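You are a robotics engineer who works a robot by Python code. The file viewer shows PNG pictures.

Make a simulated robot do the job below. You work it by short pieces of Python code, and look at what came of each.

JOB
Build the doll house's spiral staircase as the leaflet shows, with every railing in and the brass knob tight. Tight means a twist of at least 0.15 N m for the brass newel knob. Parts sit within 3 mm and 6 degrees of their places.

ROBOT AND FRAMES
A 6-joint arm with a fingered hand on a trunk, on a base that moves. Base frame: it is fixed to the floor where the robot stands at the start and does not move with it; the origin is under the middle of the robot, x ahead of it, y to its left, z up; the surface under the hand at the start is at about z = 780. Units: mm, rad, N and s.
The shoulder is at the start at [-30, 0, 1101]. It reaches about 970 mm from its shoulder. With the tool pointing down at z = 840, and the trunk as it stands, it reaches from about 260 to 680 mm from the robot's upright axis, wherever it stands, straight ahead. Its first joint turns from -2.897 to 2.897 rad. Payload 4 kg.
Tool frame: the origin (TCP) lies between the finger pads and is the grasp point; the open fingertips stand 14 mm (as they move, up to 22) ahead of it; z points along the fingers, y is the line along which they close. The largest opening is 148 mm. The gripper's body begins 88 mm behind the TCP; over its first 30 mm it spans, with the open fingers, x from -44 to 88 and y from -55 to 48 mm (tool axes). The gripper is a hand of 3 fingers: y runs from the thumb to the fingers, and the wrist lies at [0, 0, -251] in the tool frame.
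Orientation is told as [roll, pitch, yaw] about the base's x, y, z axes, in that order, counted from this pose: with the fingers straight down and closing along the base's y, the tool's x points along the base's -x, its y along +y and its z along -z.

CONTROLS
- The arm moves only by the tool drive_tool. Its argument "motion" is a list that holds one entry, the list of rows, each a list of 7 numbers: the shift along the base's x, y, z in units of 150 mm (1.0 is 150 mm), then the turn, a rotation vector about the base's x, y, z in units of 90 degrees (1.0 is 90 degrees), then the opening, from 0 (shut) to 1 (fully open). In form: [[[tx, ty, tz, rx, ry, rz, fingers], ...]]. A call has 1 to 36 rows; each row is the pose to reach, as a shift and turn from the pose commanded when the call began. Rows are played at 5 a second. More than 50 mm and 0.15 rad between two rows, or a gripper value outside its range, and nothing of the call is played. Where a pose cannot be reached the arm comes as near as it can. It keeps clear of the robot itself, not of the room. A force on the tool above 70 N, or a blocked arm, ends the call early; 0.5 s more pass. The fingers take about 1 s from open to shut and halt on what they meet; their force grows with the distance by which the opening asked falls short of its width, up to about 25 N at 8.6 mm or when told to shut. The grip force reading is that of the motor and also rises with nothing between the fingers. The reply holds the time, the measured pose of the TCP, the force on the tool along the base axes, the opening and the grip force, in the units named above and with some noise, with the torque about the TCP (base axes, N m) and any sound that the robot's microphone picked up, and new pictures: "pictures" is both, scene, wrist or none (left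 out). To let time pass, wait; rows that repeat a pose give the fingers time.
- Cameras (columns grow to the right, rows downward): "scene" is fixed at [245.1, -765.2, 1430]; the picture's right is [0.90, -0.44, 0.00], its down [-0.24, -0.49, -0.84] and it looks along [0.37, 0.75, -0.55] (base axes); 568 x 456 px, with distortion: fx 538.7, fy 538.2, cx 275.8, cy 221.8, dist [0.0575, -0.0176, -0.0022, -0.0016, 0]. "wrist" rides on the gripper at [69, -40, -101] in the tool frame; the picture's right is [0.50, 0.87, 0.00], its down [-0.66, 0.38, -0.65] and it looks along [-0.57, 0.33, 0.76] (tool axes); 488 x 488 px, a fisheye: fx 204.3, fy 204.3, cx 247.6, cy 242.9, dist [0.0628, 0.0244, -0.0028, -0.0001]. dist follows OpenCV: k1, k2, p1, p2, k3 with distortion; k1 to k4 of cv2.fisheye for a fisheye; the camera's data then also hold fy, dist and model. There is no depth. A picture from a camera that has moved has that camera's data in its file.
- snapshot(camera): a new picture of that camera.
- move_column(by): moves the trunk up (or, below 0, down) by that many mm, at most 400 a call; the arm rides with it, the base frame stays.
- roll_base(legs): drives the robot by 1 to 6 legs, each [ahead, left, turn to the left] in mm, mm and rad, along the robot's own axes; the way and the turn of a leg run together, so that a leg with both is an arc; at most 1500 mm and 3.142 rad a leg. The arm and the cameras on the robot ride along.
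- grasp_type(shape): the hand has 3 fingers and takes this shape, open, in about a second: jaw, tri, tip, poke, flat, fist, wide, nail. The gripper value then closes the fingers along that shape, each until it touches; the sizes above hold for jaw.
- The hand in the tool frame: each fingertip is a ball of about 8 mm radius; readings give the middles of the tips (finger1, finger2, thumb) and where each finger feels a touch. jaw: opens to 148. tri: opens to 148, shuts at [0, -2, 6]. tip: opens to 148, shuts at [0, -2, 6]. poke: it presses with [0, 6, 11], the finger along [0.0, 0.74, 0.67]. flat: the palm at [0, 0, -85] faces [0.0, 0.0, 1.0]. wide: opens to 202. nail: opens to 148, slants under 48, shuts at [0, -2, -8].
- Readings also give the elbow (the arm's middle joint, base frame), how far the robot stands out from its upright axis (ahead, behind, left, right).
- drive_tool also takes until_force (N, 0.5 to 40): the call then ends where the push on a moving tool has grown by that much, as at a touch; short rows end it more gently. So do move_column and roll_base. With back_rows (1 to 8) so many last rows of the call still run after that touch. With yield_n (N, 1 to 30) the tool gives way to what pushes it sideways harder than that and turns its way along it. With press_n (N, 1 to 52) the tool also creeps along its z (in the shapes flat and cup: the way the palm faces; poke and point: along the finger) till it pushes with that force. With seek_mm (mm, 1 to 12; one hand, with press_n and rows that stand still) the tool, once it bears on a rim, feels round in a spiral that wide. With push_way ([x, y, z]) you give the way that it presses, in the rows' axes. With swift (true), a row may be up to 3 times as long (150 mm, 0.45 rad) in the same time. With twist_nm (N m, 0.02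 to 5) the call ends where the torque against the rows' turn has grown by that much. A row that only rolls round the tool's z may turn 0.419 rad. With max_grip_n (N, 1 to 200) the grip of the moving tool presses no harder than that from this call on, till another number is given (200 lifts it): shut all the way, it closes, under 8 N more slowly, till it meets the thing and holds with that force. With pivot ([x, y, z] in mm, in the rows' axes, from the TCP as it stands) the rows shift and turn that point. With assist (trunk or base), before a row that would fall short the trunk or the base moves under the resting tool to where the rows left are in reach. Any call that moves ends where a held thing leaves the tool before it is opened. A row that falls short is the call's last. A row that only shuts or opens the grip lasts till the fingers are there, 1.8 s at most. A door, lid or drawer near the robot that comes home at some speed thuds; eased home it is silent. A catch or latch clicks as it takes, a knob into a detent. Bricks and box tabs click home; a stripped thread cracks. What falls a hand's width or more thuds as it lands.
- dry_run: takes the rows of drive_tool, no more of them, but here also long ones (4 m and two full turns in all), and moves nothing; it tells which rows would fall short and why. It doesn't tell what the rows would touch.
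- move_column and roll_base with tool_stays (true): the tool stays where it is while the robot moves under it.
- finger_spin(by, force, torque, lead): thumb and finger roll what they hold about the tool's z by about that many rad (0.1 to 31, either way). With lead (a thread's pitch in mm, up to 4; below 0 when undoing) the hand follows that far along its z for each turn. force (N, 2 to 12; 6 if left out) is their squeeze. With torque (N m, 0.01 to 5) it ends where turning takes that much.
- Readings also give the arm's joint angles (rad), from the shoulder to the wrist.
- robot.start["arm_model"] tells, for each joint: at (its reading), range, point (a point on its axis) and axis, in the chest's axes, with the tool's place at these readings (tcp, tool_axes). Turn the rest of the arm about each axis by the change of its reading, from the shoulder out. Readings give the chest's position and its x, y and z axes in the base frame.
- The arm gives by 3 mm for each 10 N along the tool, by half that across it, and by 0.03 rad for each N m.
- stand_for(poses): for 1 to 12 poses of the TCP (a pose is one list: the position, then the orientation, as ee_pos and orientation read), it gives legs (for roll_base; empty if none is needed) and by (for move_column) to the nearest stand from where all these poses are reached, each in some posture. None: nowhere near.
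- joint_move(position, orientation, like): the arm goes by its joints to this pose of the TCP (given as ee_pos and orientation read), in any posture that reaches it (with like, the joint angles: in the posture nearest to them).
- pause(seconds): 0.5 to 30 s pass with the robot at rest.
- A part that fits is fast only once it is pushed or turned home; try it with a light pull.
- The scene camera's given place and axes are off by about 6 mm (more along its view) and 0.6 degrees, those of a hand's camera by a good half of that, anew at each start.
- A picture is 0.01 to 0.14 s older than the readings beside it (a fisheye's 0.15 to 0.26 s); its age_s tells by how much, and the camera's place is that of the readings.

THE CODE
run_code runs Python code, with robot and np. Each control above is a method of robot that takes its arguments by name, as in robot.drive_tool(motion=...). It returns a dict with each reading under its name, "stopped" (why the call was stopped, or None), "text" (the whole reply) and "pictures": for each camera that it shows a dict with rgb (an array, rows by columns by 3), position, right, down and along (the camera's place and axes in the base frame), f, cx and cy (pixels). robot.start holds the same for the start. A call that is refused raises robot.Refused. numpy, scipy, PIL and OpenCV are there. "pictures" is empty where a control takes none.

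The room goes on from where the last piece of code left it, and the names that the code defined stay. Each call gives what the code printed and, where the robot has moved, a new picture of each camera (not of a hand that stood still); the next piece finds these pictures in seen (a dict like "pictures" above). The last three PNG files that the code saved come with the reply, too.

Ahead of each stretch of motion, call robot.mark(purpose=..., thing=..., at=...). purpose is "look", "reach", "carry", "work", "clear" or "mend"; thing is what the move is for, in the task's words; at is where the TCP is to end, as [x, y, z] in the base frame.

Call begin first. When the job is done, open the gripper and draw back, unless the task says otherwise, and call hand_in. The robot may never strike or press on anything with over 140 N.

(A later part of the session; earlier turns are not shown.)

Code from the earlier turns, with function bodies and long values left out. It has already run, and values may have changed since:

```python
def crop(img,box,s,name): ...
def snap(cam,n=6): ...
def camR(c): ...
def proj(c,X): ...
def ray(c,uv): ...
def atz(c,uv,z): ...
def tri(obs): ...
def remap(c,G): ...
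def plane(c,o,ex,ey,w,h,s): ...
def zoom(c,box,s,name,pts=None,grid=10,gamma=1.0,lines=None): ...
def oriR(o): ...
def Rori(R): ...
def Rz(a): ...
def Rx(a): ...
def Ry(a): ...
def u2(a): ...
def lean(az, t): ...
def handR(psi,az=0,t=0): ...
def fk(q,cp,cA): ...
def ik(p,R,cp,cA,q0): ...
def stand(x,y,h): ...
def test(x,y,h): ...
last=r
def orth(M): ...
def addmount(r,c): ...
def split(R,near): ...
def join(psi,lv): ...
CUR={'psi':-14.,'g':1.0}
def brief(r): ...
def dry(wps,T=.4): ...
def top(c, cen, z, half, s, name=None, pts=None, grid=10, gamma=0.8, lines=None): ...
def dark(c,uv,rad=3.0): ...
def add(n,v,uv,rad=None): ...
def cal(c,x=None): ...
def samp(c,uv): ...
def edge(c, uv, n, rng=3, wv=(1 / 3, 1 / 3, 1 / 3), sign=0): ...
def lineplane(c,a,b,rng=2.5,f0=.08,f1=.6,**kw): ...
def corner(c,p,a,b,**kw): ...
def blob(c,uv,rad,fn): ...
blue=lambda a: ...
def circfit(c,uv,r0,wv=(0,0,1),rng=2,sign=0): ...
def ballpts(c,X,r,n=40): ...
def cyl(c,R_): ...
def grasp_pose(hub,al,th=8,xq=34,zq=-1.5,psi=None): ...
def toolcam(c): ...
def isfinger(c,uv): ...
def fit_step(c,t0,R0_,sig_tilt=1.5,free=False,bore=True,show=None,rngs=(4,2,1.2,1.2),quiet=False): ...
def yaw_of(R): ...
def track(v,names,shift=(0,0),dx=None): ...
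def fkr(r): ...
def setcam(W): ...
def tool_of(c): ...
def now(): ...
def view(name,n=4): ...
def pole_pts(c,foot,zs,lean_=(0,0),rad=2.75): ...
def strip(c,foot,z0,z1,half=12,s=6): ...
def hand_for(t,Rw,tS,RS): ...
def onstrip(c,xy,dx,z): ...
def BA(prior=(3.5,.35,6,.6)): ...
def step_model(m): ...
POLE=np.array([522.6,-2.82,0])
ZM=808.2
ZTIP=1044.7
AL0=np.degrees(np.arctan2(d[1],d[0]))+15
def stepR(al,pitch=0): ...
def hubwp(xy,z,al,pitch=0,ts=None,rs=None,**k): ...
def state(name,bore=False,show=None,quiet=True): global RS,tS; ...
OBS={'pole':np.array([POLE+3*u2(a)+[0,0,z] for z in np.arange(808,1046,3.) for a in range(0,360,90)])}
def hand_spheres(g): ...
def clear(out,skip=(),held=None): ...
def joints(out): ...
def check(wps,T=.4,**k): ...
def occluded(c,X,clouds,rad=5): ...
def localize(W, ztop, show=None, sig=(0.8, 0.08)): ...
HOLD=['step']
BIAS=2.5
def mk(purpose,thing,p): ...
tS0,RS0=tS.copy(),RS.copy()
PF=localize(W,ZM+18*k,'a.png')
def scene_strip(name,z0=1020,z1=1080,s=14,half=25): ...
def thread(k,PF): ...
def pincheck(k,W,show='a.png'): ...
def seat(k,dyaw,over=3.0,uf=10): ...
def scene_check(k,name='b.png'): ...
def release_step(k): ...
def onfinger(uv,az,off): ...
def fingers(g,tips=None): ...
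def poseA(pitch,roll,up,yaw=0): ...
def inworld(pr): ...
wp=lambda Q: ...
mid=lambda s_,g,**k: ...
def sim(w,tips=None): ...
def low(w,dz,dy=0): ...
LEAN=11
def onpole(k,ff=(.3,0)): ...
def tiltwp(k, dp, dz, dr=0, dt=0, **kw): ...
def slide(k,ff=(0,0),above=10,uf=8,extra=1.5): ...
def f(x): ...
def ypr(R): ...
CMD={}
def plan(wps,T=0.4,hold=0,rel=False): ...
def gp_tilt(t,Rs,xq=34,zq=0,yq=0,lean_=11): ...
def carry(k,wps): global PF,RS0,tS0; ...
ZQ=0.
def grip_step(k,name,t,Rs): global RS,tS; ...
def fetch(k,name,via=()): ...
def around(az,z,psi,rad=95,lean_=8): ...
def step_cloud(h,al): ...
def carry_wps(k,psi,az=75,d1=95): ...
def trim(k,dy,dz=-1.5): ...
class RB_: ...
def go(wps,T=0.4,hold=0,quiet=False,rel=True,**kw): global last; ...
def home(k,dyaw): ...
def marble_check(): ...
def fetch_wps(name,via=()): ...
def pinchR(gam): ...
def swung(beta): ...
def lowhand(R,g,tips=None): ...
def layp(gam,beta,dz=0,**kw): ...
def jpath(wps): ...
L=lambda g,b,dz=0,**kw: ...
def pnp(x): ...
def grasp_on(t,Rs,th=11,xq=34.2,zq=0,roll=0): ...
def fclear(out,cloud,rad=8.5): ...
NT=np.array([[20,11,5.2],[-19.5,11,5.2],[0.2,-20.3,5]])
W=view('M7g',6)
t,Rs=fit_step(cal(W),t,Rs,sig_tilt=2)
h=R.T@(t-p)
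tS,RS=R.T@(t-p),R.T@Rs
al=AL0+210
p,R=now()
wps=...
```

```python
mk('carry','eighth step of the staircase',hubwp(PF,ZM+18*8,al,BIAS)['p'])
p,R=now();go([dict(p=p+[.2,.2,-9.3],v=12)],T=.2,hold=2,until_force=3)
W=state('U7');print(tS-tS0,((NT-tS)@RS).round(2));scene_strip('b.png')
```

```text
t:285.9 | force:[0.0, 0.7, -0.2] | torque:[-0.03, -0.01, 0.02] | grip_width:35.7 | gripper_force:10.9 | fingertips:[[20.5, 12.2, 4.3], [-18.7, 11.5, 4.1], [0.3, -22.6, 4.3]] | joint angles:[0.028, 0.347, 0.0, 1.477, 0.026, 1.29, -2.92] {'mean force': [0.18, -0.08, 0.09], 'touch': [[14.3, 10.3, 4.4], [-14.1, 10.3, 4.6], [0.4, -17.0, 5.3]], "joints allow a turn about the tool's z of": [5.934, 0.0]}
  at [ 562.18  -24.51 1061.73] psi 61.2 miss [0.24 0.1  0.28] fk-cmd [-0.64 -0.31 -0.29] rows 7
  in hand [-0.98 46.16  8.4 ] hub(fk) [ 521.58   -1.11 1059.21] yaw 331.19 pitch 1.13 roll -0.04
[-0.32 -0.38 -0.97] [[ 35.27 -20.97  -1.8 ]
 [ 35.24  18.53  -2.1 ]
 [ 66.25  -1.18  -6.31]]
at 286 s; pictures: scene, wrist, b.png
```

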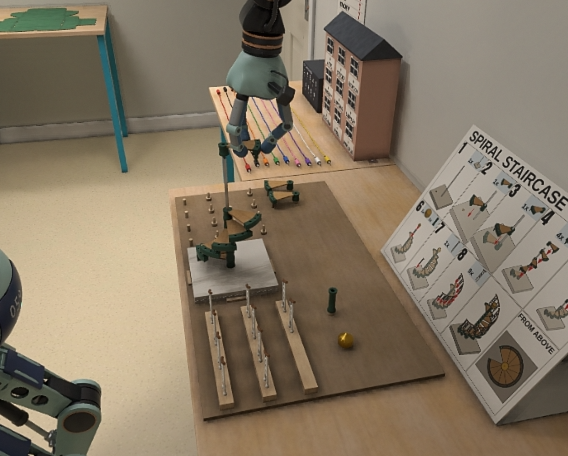

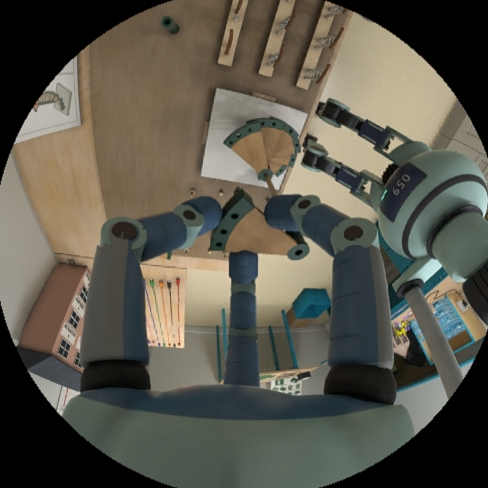

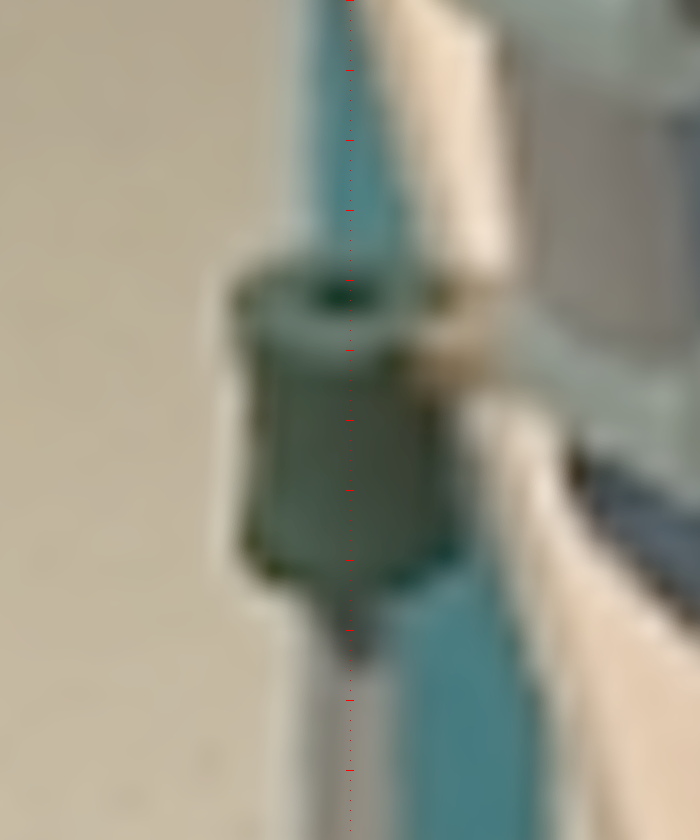

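```python
p,R=now();go([dict(p=p+[.15,.15,-4.5],v=8)],T=.2,hold=2,until_force=3)
W=state('U7b');print(tS-tS0,((NT-tS)@RS).round(2));scene_strip('b.png')
```

```text
t:287.3 | force:[0.0, -0.5, 0.0] | torque:[0.02, 0.02, 0.01] | grip_width:35.7 | gripper_force:10.1 | fingertips:[[20.5, 12.2, 4.3], [-21.0, 10.4, 4.1], [0.0, -22.0, 5.5]] | joint angles:[0.026, 0.351, 0.0, 1.484, 0.024, 1.279, -2.92] {'mean force': [-0.13, -0.54, 0.0], 'touch': [[14.3, 11.0, 3.5], [-14.9, 9.8, 4.1], [0.4, -17.0, 4.9]], "joints allow a turn about the tool's z of": [5.934, 0.0]}
  at [ 562.4   -24.04 1057.21] psi 61.3 miss [ 0.07  0.32 -0.02] fk-cmd [-0.44  0.07 -0.25] rows 6
  in hand [-1.43 46.32  8.27] hub(fk) [ 521.84   -0.28 1054.82] yaw 330.99 pitch 0.94 roll -0.48
[-0.76 -0.22 -1.1 ] [[ 35.54 -21.2   -1.95]
 [ 35.28  18.3   -2.01]
 [ 66.42  -1.2   -6.23]]
at 287 s; pictures: scene, wrist, b.png
```

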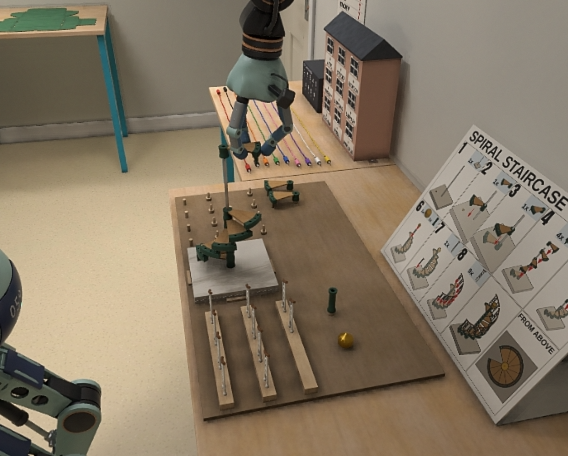

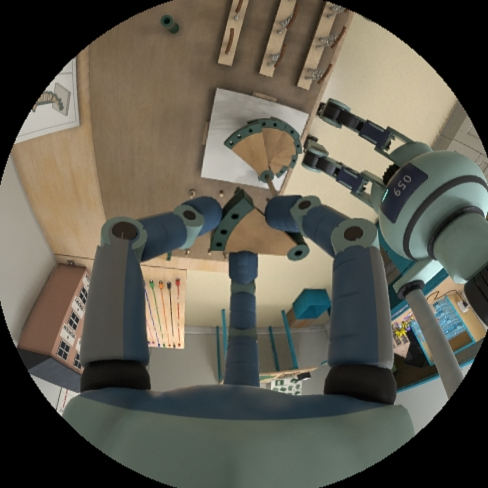

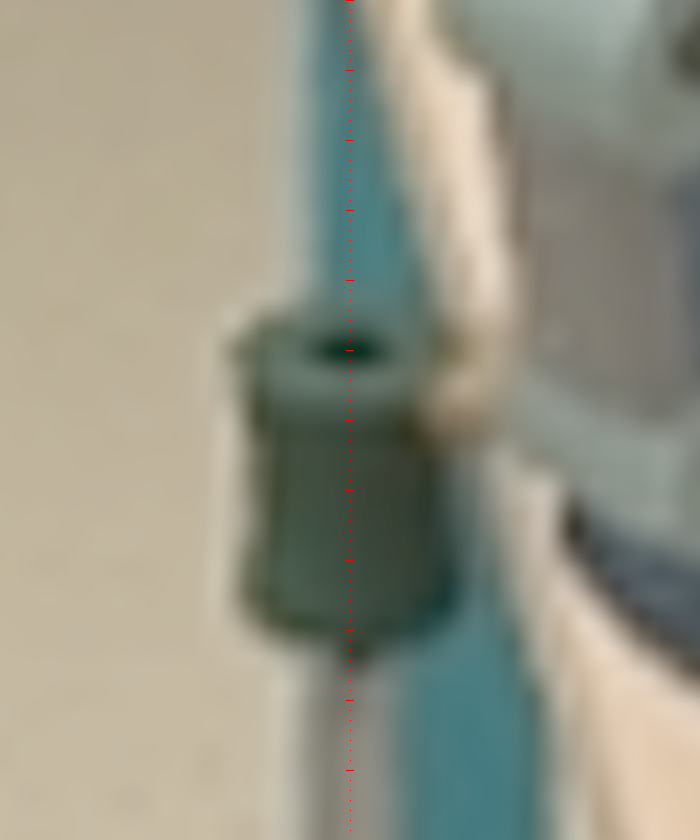

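```python
go([tiltwp(7,.3,-16,0,.4,v=20)],T=.2,hold=2,until_force=4);W=state('U7c');print(tS-tS0,((NT-tS)@RS).round(2))
if last['stopped'] or np.linalg.norm(tS-tS0)>2.8: raise RuntimeError('thread')
W=slide(7,(0,0));print(((NT-tS)@RS).round(2))
dyaw=pincheck(7,W);print(dyaw)
```

```text
t:289.0 | force:[1.4, -0.5, 0.9] | torque:[-0.01, 0.0, 0.03] | grip_width:35.5 | gripper_force:10.5 | fingertips:[[19.1, 11.7, 4.0], [-19.2, 10.8, 5.0], [-0.1, -23.2, 5.2]] | joint angles:[0.024, 0.358, 0.0, 1.517, 0.023, 1.23, -2.918] {'mean force': [0.92, -1.15, 0.19], 'touch': [[14.9, 9.9, 4.5], [-14.9, 9.9, 3.5], [0.3, -16.6, 6.0]], "joints allow a turn about the tool's z of": [5.934, 0.0]}
  at [ 562.69  -23.49 1042.2 ] psi 61.3 miss [0.15 0.17 0.74] fk-cmd [-0.3   0.24  0.49] rows 7
  in hand [-0.94 45.91  7.14] hub(fk) [ 522.4    -0.4  1040.47] yaw 331.56 pitch -0.08 roll -0.49
[-0.27 -0.63 -2.23] [[ 34.81 -21.09  -2.1 ]
 [ 34.98  18.41  -2.11]
 [ 66.01  -1.42  -5.53]]
  side correction 0.8 0.08
t:292.8 | force:[0.3, 0.2, -0.3] | torque:[-0.01, 0.0, 0.02] | grip_width:35.2 | gripper_force:10.9 | fingertips:[[19.7, 12.2, 5.0], [-18.1, 11.9, 4.5], [0.0, -22.2, 5.2]] | joint angles:[0.021, 0.438, 0.0, 1.63, 0.019, 1.016, -2.92] {'mean force': [0.02, -1.01, -0.06], 'touch': [[15.6, 11.0, 4.2], [-14.0, 9.8, 3.4], [0.6, -16.7, 5.0]], "joints allow a turn about the tool's z of": [5.934, 0.0]}
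  at [562.83 -23.57 962.95] psi 61.5 miss [-0.34  0.09 -2.19] fk-cmd [-0.57  0.28 -1.79] rows 8
  in hand [-0.46 46.36  7.23] hub(fk) [521.88  -0.84 960.18] yaw 332.10 pitch 1.16 roll -0.38
[[ 35.15 -20.83  -2.02]
 [ 35.55  18.67  -2.13]
 [ 66.46  -1.36  -5.5 ]]
   lower hole [ 0.78 -1.71] r 57.53   lower hole [ 0.69 -1.79] r 57.40
   lower step yaw err [-0.8  -1.04] pin yaw err 0.69 pin above 3.2
-1.6075064605032594
at 293 s; pictures: scene, wrist, a.png
```

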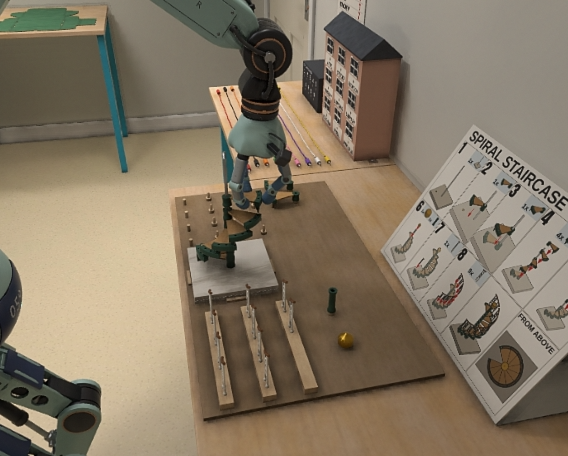

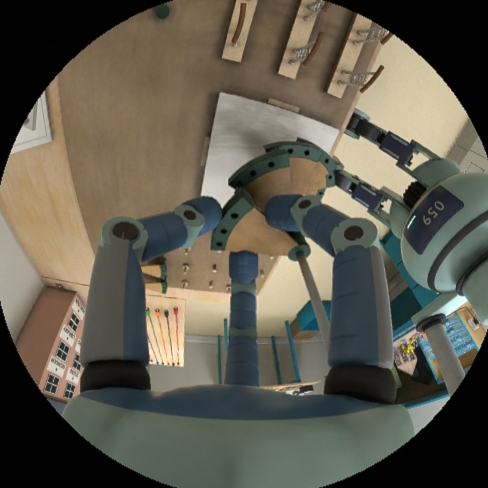

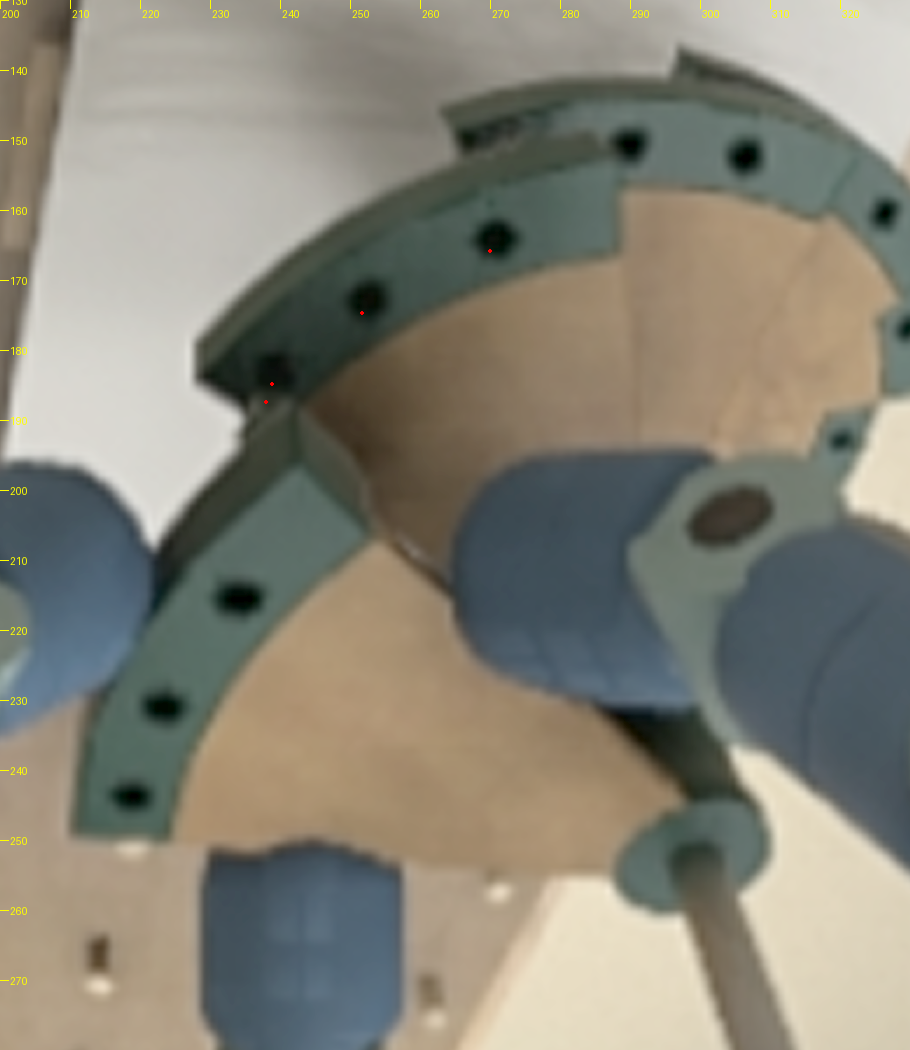

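```python
home(7,dyaw)
```

```text
t:295.2 | force:[-0.1, -0.8, 0.3] | torque:[0.03, 0.02, 0.01] | grip_width:35.2 | gripper_force:10.6 | fingertips:[[19.3, 11.9, 4.4], [-20.1, 10.7, 5.0], [0.0, -22.2, 5.2]] | joint angles:[0.023, 0.452, 0.0, 1.639, 0.021, 0.993, -2.915] {'mean force': [-0.27, -0.49, 0.55], 'touch': [[15.4, 10.8, 3.7], [-14.1, 9.4, 4.0], [0.1, -16.5, 5.2]], "joints allow a turn about the tool's z of": [5.934, 0.0]}
  at [562.51 -24.25 952.79] psi 61.0 miss [-0.01 -0.11  1.82] fk-cmd [-0.46  0.12  0.38] rows 11
  in hand [-1.14 46.33  6.25] hub(fk) [522.19  -0.63 950.98] yaw 330.82 pitch 0.10 roll -0.34
  above seat -1.22
Traceback (most recent call last):
  File "code108", line 1, in <module>
    home(7,dyaw)
    ~~~~^^^^^^^^
  File "code68", line 23, in home
    if a>1.5 or last.get('mean force',last['force'])[2]<1.2 and not last['stopped']: raise RuntimeError('not seated')
                                                                                     ^^^^^^^^^^^^^^^^^^^^^^^^^^^^^^^^
RuntimeError: not seated
at 295 s; pictures: scene, wrist, a.png, b.png
```

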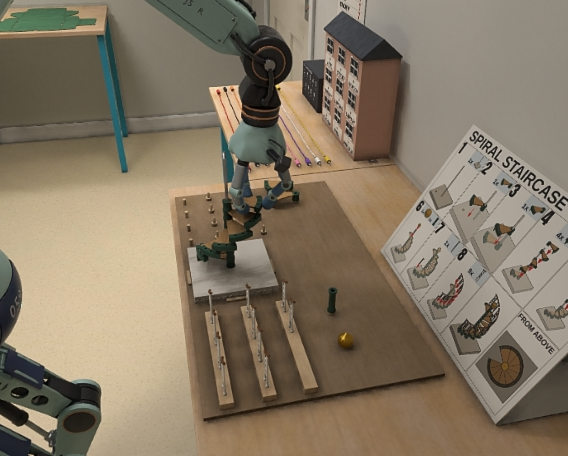

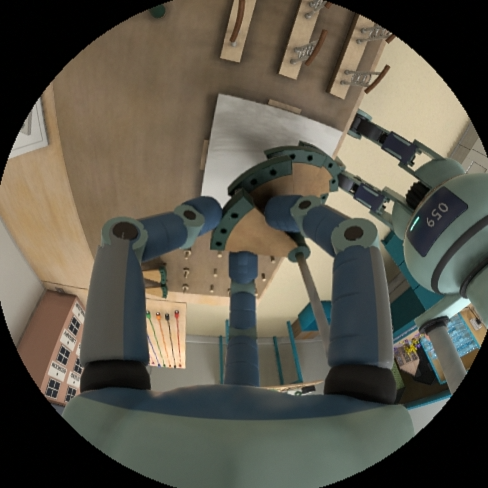

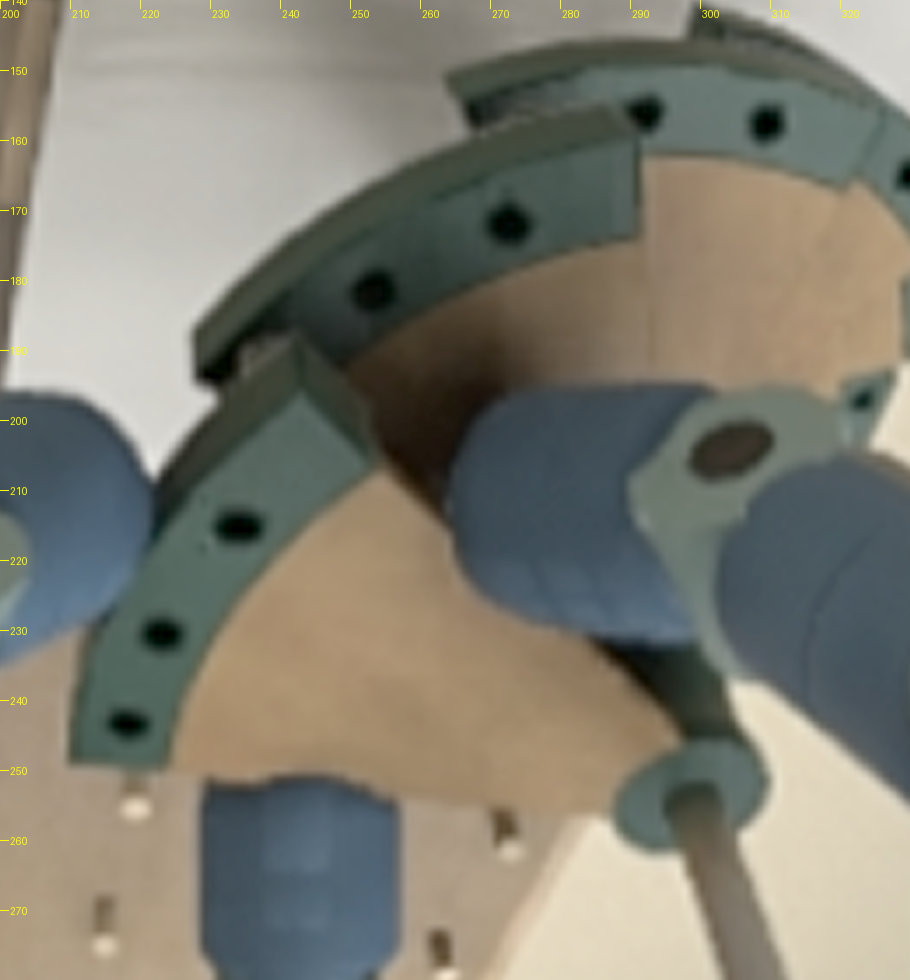

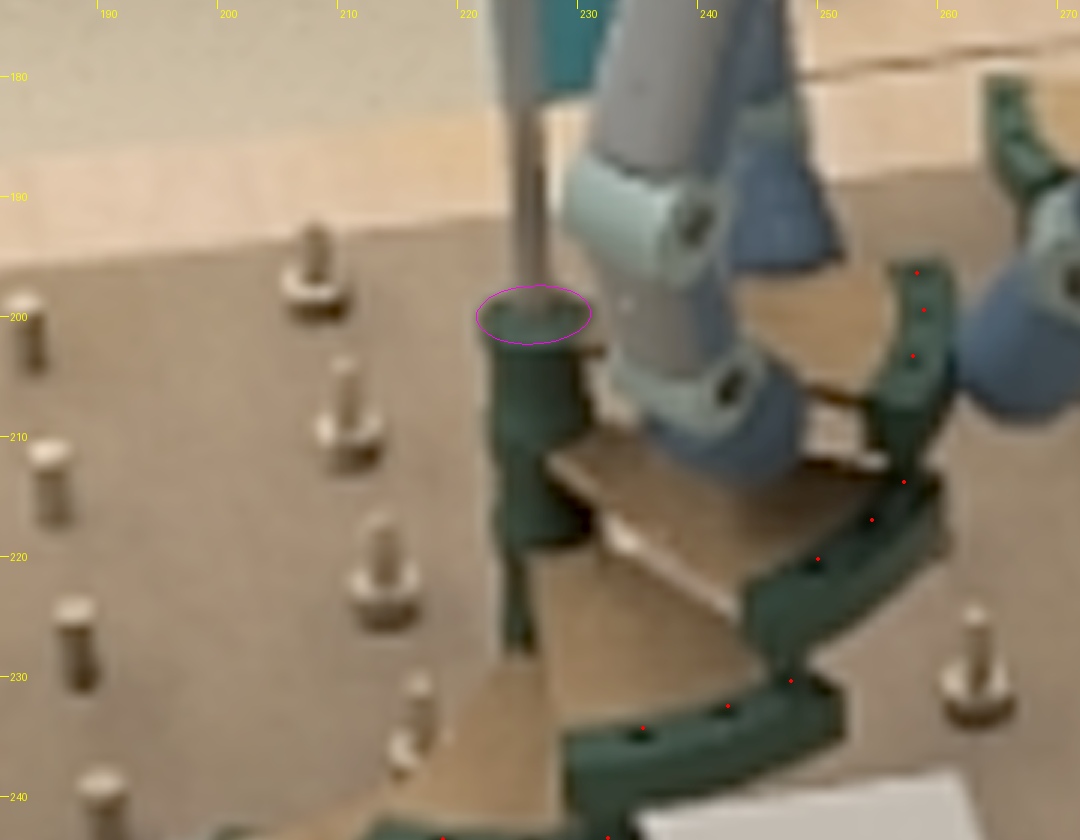

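```python
W=trim(7,0,-2.0);print(((NT-tS)@RS).round(2))
p,R=now();a=(p+R@tS)[2]-ZM-18*8;print(a)
if abs(a)<2.2 and abs(yaw_of(R@RS)-(AL0+210))<1.5:
    release_step(7);W=view('Z7',6);zoom(W,(200,130,330,280),7,'a.png',gamma=.7);scene_check(7)
    via=[around(0,1010,30,92),around(25,990,-25,145),around(35,930,-85,205)]
    wps,pg=fetch_wps('C1',via);check(wps);print(pg)
```

```text
t:296.6 | force:[0.1, 0.1, 2.1] | torque:[0.03, 0.04, 0.0] | grip_width:35.2 | gripper_force:14.9 | fingertips:[[19.3, 11.9, 4.4], [-18.9, 11.3, 4.1], [-0.4, -22.0, 4.0]] | joint angles:[0.024, 0.456, 0.0, 1.639, 0.023, 0.991, -2.916] {'mean force': [0.17, -0.78, 3.14], 'touch': [[15.2, 11.3, 4.0], [-14.0, 9.7, 3.5], [0.3, -16.0, 5.5]], "joints allow a turn about the tool's z of": [5.934, 0.0]}
  at [562.29 -24.37 950.72] psi 60.9 miss [-0.22 -0.12 -0.07] fk-cmd [-0.59 -0.03  0.23] rows 5
  in hand [-1.07 46.51  4.76] hub(fk) [521.95  -0.72 950.52] yaw 330.59 pitch -1.39 roll -0.00
[[ 35.5  -20.89  -2.89]
 [ 35.27  18.61  -3.2 ]
 [ 66.61  -0.93  -5.15]]
-1.6759461326038263
  at [567.49 -27.01 976.63] psi 60.9 miss [ 0.81 -0.24 -0.09] fk-cmd [ 0.22 -0.27  0.15] rows 5
rows 33 {'pole': (19.9, 3.2), 'C1': (10.4, 32.0), 'C2': (14.6, 32.0), 's7': (15.6, 0.0)} J5 -0.22..0.02 J6min 0.65 J7 -2.88..0.54 J4min 1.09 err 0.0 maxdq 0.13
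[708.63 187.73 818.39]
at 298 s; pictures: scene, wrist, a.png, b.png
```

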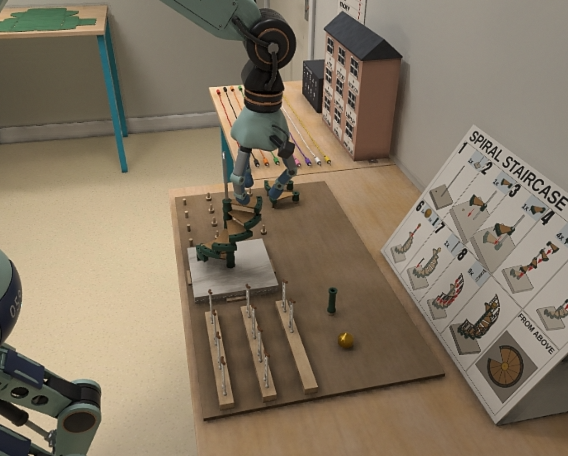

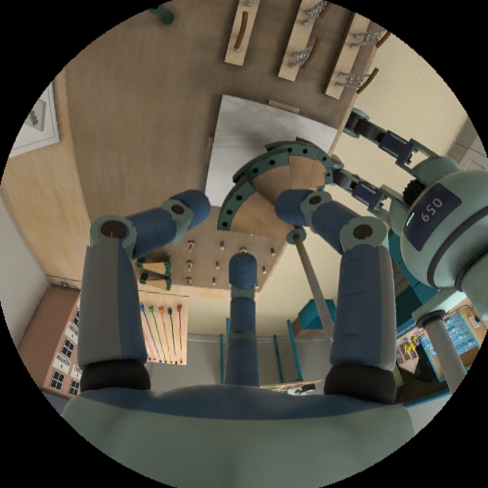

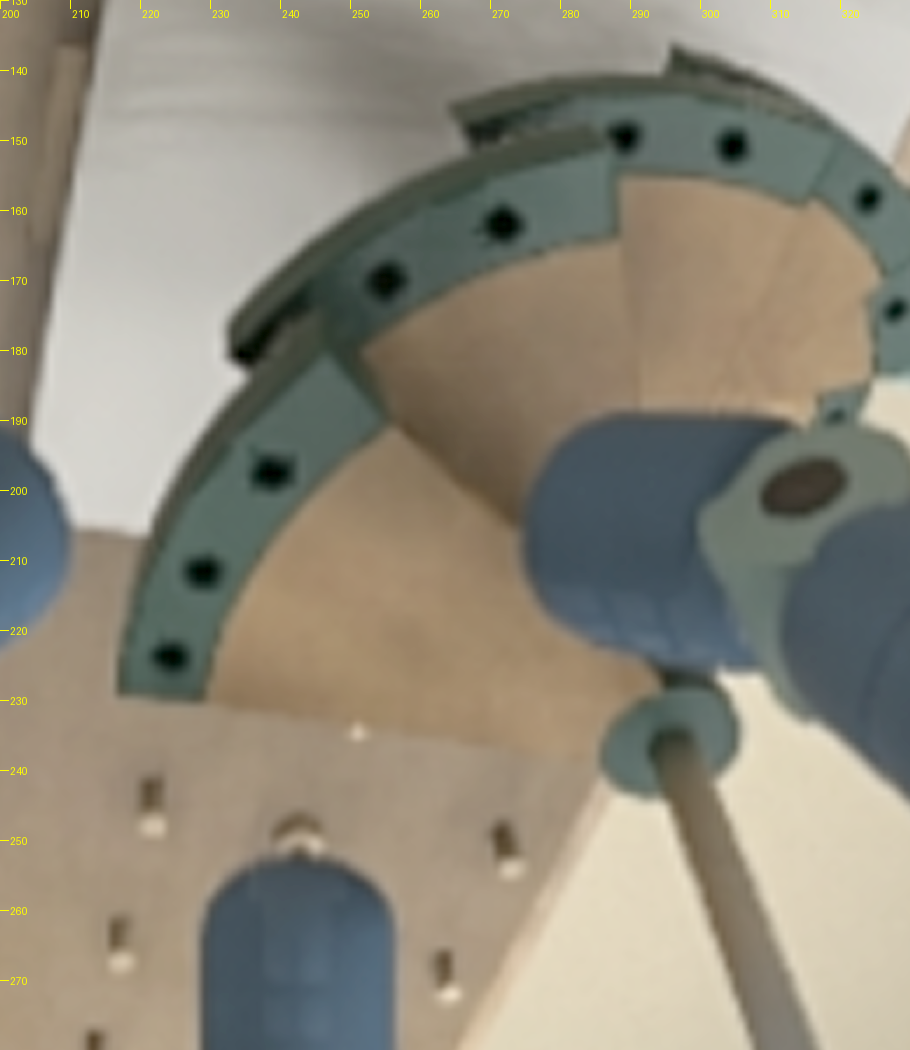

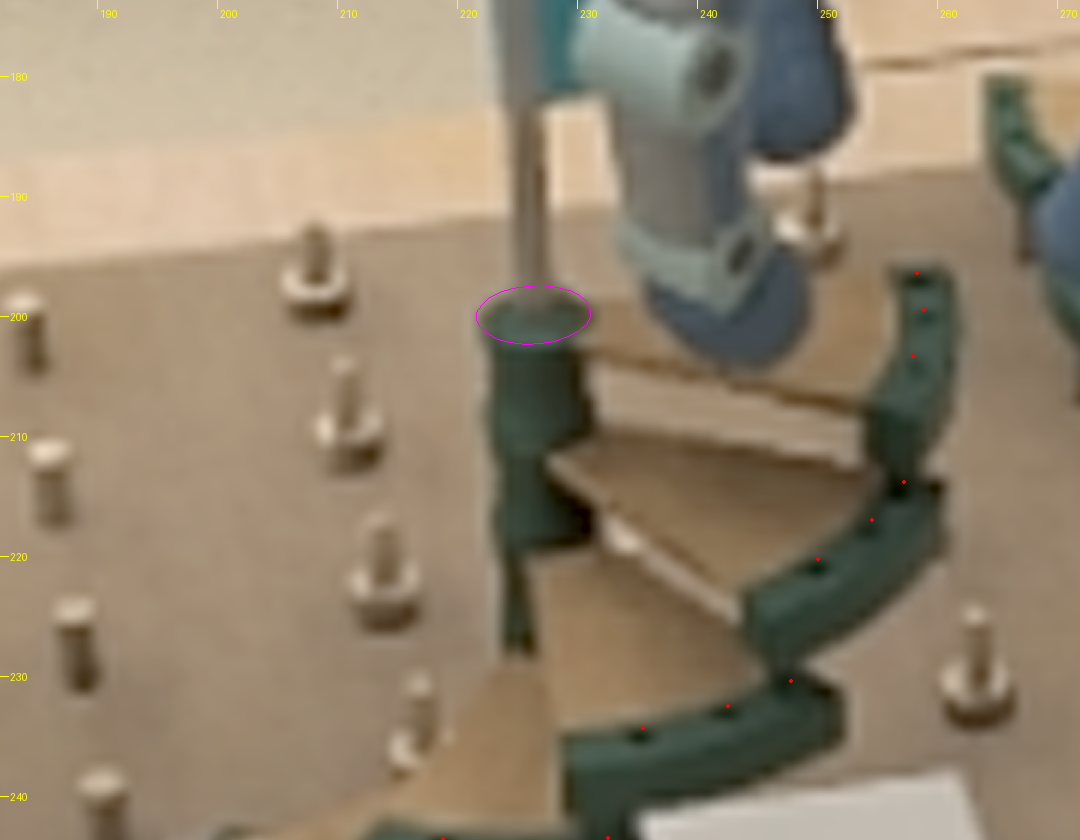

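```python
def grip_step(k,name,t,Rs):
    global tS,RS
    pg,Rg=grasp_pose(t,yaw_of(Rs),LEAN,34.2,ZQ-.3)
    go([dict(p=.5*(pg+pg+CUR['p']-CMD['p']),R=Rg,v=50)],until_force=8,quiet=True,hold=2)
    for it in range(3):
        if last['stopped']: raise RuntimeError('stopped')
        W=view(f'Q{k}');t,Rs=fit_step(cal(W),t,Rs,sig_tilt=.3,quiet=True);p,R=now();h=R.T@(t-p)
        pre=((p+R@[0,11,6]-t)@Rs)[2];print('  before closing: hub',h,'tips over tread %.2f'%pre)
        if -1.3<pre<.1 and 45.2<h[1]<48.6 and abs(h[0])<2: break
        if it==2: raise RuntimeError('pose')
        pg,Rg=grasp_pose(t,yaw_of(Rs),LEAN,34.2,ZQ-.4);go([dict(p=p+.5*(pg-p),t=.2)],T=.01,hold=2,quiet=True)
    go([dict(g=36,t=.2),dict(g=36,t=.2),dict(g=0)],T=.01,hold=2,max_grip_n=15);p,R=now();tS,RS=R.T@(t+[0,0,1]-p),R.T@Rs;OBS.pop(name,None)
    state(f'G{k}',bore=True);tp=(NT-tS)@RS;print('  tips',tp.round(2).tolist())
    if not(28.5<last['grip_width']<36.5 and -2.2<tp[:2,2].mean()<-.3 and tp[:2,2].max()<0 and abs(tS[0])<2.5): raise RuntimeError('bad grip')
fetch(8,'C1',via)
k=8;al=AL0+240;wps=carry_wps(8,-269,38);check(wps,held=step_cloud(np.zeros(3),0)@RS.T+tS)
dry(wps[2:]+[hubwp(POLE,ZM+18*9,al,BIAS+1.5)])
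```

```text
33 {'pole': (19.9, 3.2), 'C1': (10.4, 32.0), 'C2': (14.6, 32.0), 's7': (15.6, 0.0)} J5 -0.22..0.02 J6min 0.65 J7 -2.88..0.54 J4min 1.09 err 0.0 maxdq 0.13
  at [708.37 187.84 835.16] psi -103.4 miss [-0.27  0.11 -0.23] fk-cmd [-0.27  0.11 -0.23] rows 35
step fit d [ 0.46  0.01 -0.64 -0.43  0.17  0.46] sd [0.13 0.18 0.21 0.28 0.22 0.15] n 50 rms 0.14 holes [ 0.11  0.07  0.08 -0.03 -0.12 -0.01 -0.03 -0.08] {}
  at [709.86 187.74 818.67] psi -103.3 miss [1.16 0.28 1.3 ] fk-cmd [0.95 0.37 1.12] rows 6
  before closing: hub [-0.07 46.08 12.98] tips over tread -0.02
t:308.9 | force:[-0.1, 0.5, 3.7] | torque:[-0.01, -0.02, 0.03] | grip_width:37.4 | gripper_force:4.5 | fingertips:[[19.9, 11.1, 4.2], [-20.0, 11.2, 4.0], [-0.2, -23.4, 5.2]] | joint angles:[-0.398, 0.831, 0.0, 1.377, -0.232, 0.621, 0.555] {'mean force': [0.37, 0.09, 1.75], 'touch': [[14.7, 9.3, 7.1], [-15.2, 9.1, 8.4], [0.0, -15.8, 5.7]], "joints allow a turn about the tool's z of": [2.443, -3.491]}
  at [709.57 187.66 820.15] psi -103.4 miss [-0.29 -0.08  1.49] fk-cmd [0.47 0.21 2.38] rows 6
  in hand [-0.15 45.32 14.63] hub(fk) [755.55 176.52 814.75] yaw 168.68 pitch 0.17 roll -0.05
  tips [[34.75, -21.45, 2.3], [36.19, 18.02, 2.44], [66.16, -2.76, -3.7]]
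Traceback (most recent call last):
  File "code110", line 15, in <module>
    fetch(8,'C1',via)
    ~~~~~^^^^^^^^^^^^
  File "code64", line 23, in fetch
    grip_step(k,name,t,Rs);HOLD[0]='step'
    ~~~~~~~~~^^^^^^^^^^^^^
  File "code110", line 14, in grip_step
    if not(28.5<last['grip_width']<36.5 and -2.2<tp[:2,2].mean()<-.3 and tp[:2,2].max()<0 and abs(tS[0])<2.5): raise RuntimeError('bad grip')
                                                                                                               ^^^^^^^^^^^^^^^^^^^^^^^^^^^^^^
RuntimeError: bad grip
at 309 s; pictures: scene, wrist
```

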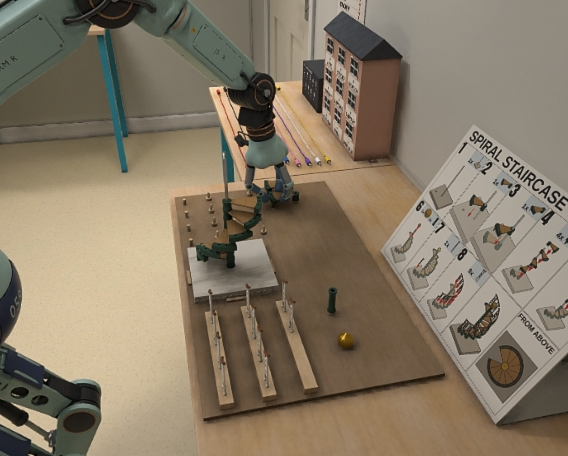

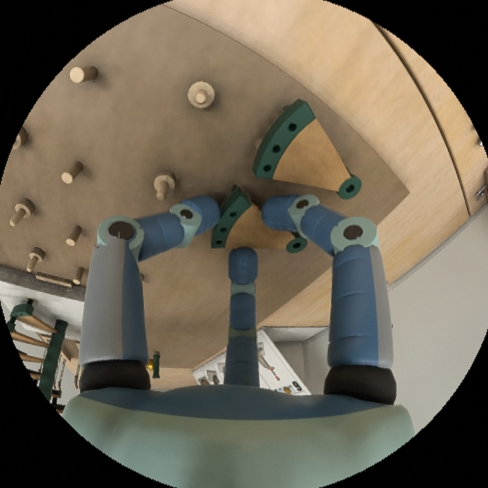

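```python
p,R=now();CUR['g']=36/148
mk('mend','ninth step of the staircase',p+[0,0,-2.3])
go([dict(g=44,t=.3),dict(p=p+[-.3,0,-.8],t=.3)],T=.01,hold=2,quiet=True)
W=view('Q8');t,Rs=fit_step(cal(W),np.array([755.5,176.5,814.5]),Rz(168),sig_tilt=.3,quiet=False);p,R=now();h=R.T@(t-p)
pre=((p+R@[0,11,6]-t)@Rs)[2];print(t,yaw_of(Rs),'hub',h,'tips over tread %.2f'%pre,((p+NT@R.T-t)@Rs).round(2))
def squeeze(k,name,t,Rs):
    global tS,RS
    go([dict(g=0)],T=.01,hold=2,max_grip_n=15);p,R=now();tS,RS=R.T@(t+[0,0,1]-p),R.T@Rs;OBS.pop(name,None)
    state(f'G{k}',bore=True);tp=(NT-tS)@RS;print('  tips',tp.round(2).tolist())
if -1.5<pre<-.55: squeeze(8,'C1',t,Rs)
```

```text
at [709.51 187.81 817.38] psi -103.4 miss [ 0.24  0.15 -1.97] fk-cmd [0.71 0.37 0.41] rows 6
step fit d [ 0.49  0.19  0.75 -0.01 -0.    0.8 ] sd [0.1  0.15 0.13 0.21 0.14 0.11] n 44 rms 0.22 holes [ 0.01  0.   -0.05 -0.06  0.    0.09 -0.03 -0.02] {}
[755.99 176.69 815.25] 168.79554888018538 hub [-0.04 46.46 11.41] tips over tread -1.61 [[ 35.2  -21.4   -0.89]
 [ 36.71  18.07  -0.76]
 [ 66.67  -2.77  -6.73]]
at 311 s; pictures: scene, wrist
```

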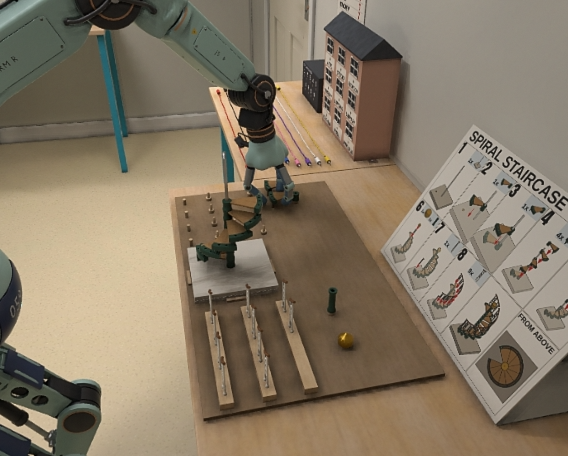

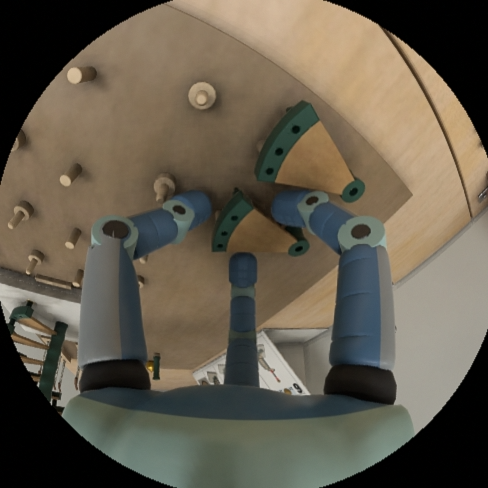

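```python
go([dict(g=37,t=.2)],T=.01,hold=1,quiet=True);squeeze(8,'C1',t,Rs);HOLD[0]='step'
k=8;al=AL0+240
def carry_wps(k,psi,az=75,d1=95,bias=1.7):
    al=AL0+30*k;p,R=now();ps0=CUR['psi'];al1=al+.25*(ps0-psi)
    return [dict(p=p+[0,0,16],v=40),dict(p=p+[0,0,36],v=90),hubwp(POLE+d1*u2(az),ZTIP+32,al1,bias,psi=psi+.25*(ps0-psi)),hubwp(POLE+20*u2(az),ZTIP+36,al,bias,psi=psi,v=160),hubwp(np.array([522.6,-1.0]),ZTIP+24,al,bias,v=50)]
wps=carry_wps(8,-269,38);check(wps,held=step_cloud(np.zeros(3),0)@RS.T+tS)
dry(wps[2:]+[hubwp(POLE,ZM+18*9,al,BIAS+1.5)])
```

```text
at [708.8  187.5  817.51] psi -103.4 miss [-0.71 -0.31  0.14] fk-cmd [-0.    0.06  0.55] rows 3
t:313.4 | force:[0.1, -0.5, 0.1] | torque:[-0.01, -0.02, -0.01] | grip_width:28.2 | gripper_force:15.4 | fingertips:[[20.0, 11.0, 5.9], [-19.8, 11.7, 6.4], [-0.7, -21.4, 5.6]] | joint angles:[-0.398, 0.834, 0.0, 1.379, -0.234, 0.618, 0.557] {'mean force': [0.34, 0.14, 0.04], 'touch': [[16.0, 9.3, 7.0], [-15.0, 9.0, 5.8], [0.1, -15.9, 6.0]], "joints allow a turn about the tool's z of": [2.443, -3.491]}
  at [708.8  187.5  817.51] psi -103.4 miss [-0.  0.  0.] fk-cmd [-0.    0.06  0.55] rows 4
  in hand [-0.48 47.3   9.58] hub(fk) [755.64 175.85 817.37] yaw 167.69 pitch -1.93 roll 0.24
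  tips [[36.13, -21.17, -1.58], [36.89, 18.32, -1.57], [67.42, -1.97, -6.46]]
rows 29 {'pole': (6.7, 28.0), 'C2': (15.6, 1.2)} J5 -0.22..-0.03 J6min 0.62 J7 0.54..2.96 J4min 1.23 err 0.0 maxdq 0.12
29 every row is in reach
fingertips at the last pose, as now bent (base frame): [[559.0, -23.0, 970.0], [559.0, 17.0, 970.0], [591.0, -3.0, 968.0]]
at 313 s; pictures: scene, wrist
```

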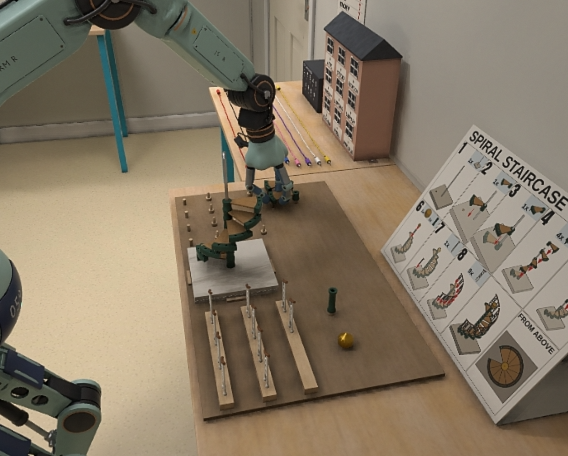

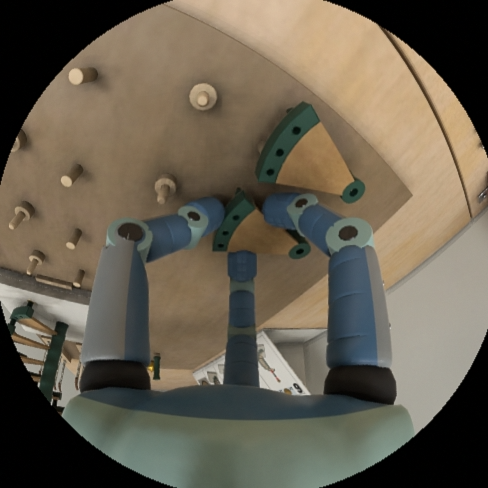

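```python
carry(8,wps);print(((NT-tS)@RS).round(2))
```

```text
29 {'pole': (6.7, 28.0), 'C2': (15.6, 1.2)} J5 -0.22..-0.03 J6min 0.62 J7 0.54..2.96 J4min 1.23 err 0.0 maxdq 0.12
t:319.7 | force:[0.2, 0.4, -0.3] | torque:[0.01, 0.01, 0.01] | grip_width:28.4 | gripper_force:15.2 | fingertips:[[19.8, 12.8, 5.8], [-19.9, 12.0, 5.8], [0.1, -19.0, 4.8]] | joint angles:[-0.049, 0.349, 0.0, 1.442, -0.04, 1.33, 2.953] {'mean force': [0.5, 0.29, -0.01], 'touch': [[15.2, 10.7, 7.0], [-14.9, 11.4, 6.6], [-0.2, -14.4, 6.3]], "joints allow a turn about the tool's z of": [0.0, -5.934]}
  at [ 569.83   -2.07 1072.7 ] psi -269.7 miss [-0.65 -0.83  0.81] fk-cmd [-0.65 -0.83  0.81] rows 31
  in hand [-1.02 48.64  9.98] hub(fk) [ 520.29   -1.33 1069.38] yaw 0.95 pitch 2.30 roll -0.59
  tips [[35.8, -21.2, -2.3], [37.0, 18.5, -2.2], [67.5, -1.8, -6.7]]
  pole in fk frame [ 521.16   -1.67 1044.68] n 54 4 x [-0.7  -0.72 -1.23 -0.15 -0.02  0.01]
  hub bottom [ 521.01   -1.5  1051.39]
[[ 37.66 -21.43  -1.98]
 [ 38.1   18.07  -1.77]
 [ 68.73  -1.95  -7.15]]
at 320 s; pictures: scene, wrist, a.png, b.png
```

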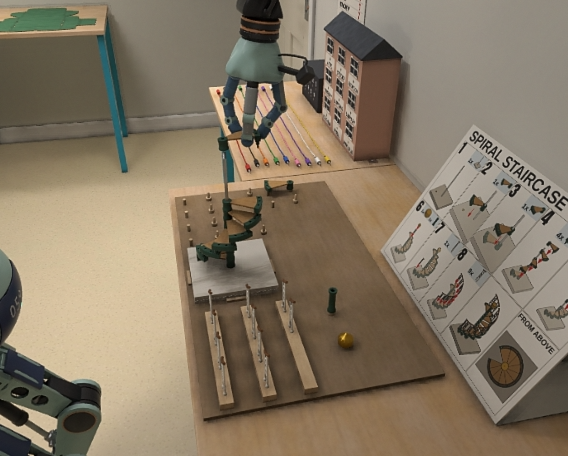

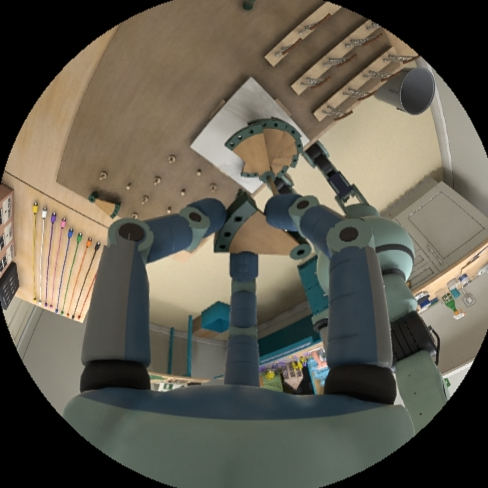

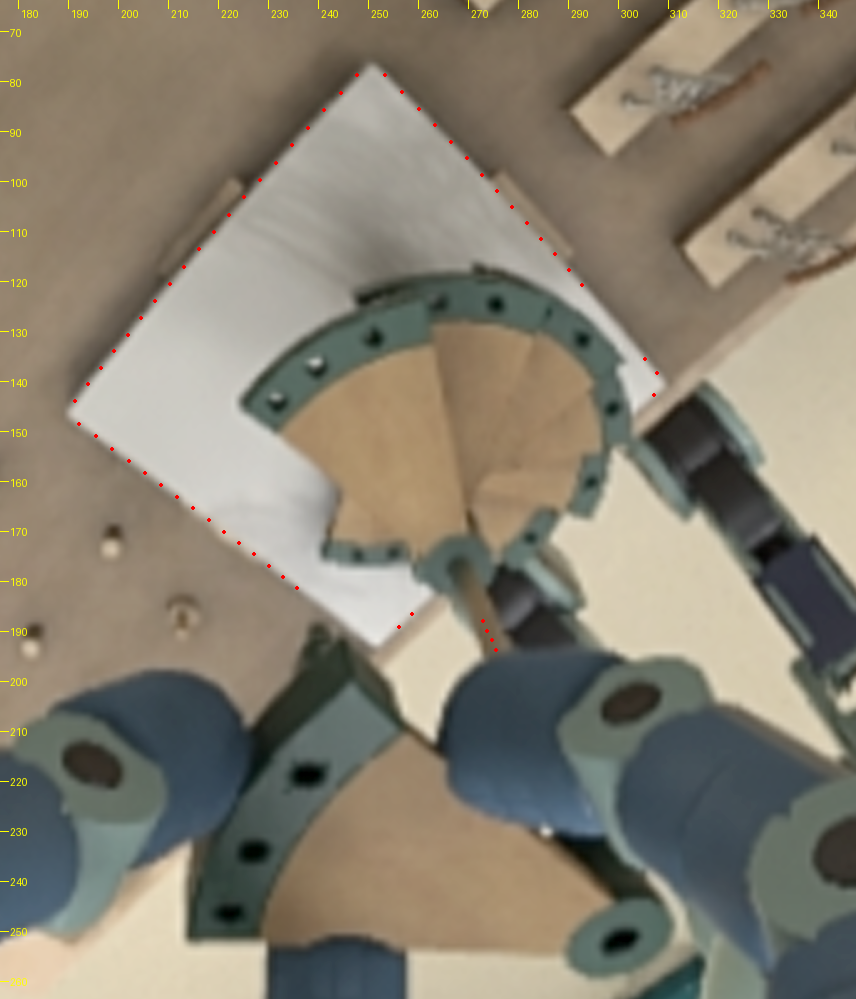

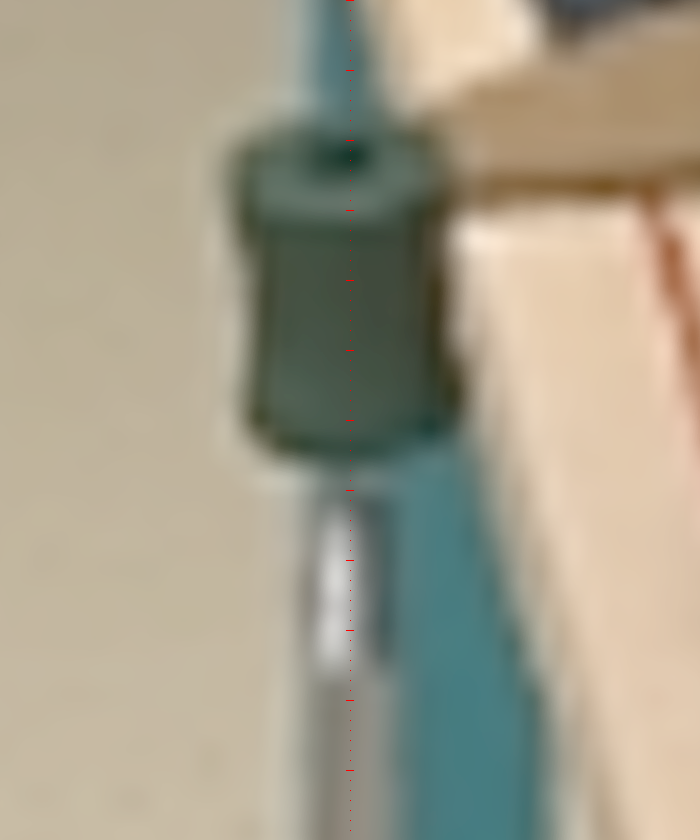

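```python
mk('carry','ninth step of the staircase',hubwp(PF,ZM+18*9,al,BIAS)['p'])
p,R=now();go([dict(p=p+[0,.5,-4.5],v=15),dict(p=p+[0,.5,-11],v=12)],T=.2,hold=2,until_force=3)
W=state('U8');print(tS-tS0,((NT-tS)@RS).round(2));scene_strip('b.png')
```

```text
t:321.8 | force:[-0.6, -0.3, 0.5] | torque:[-0.02, 0.0, 0.01] | grip_width:5.9 | gripper_force:0.0 | fingertips:[[10.3, 7.0, 5.9], [-8.1, 5.2, 5.8], [0.6, -10.2, 7.2]] | joint angles:[-0.047, 0.356, 0.0, 1.464, -0.031, 1.297, 2.948] {'mean force': [-0.27, 0.03, -0.02], "joints allow a turn about the tool's z of": [0.0, -5.934]}
  at [ 570.43   -0.86 1061.29] psi -269.6 miss [ 0.6   0.71 -0.41] fk-cmd [0.08 0.05 0.23] rows 8
  in hand [-1.02 48.64  9.98] hub(fk) [ 520.91   -0.12 1057.7 ] yaw 1.95 pitch 2.61 roll -0.17
[0. 0. 0.] [[ 37.28 -22.08  -1.98]
 [ 38.4   17.41  -1.77]
 [ 68.69  -3.13  -7.15]]
at 322 s; pictures: scene, wrist, b.png
```

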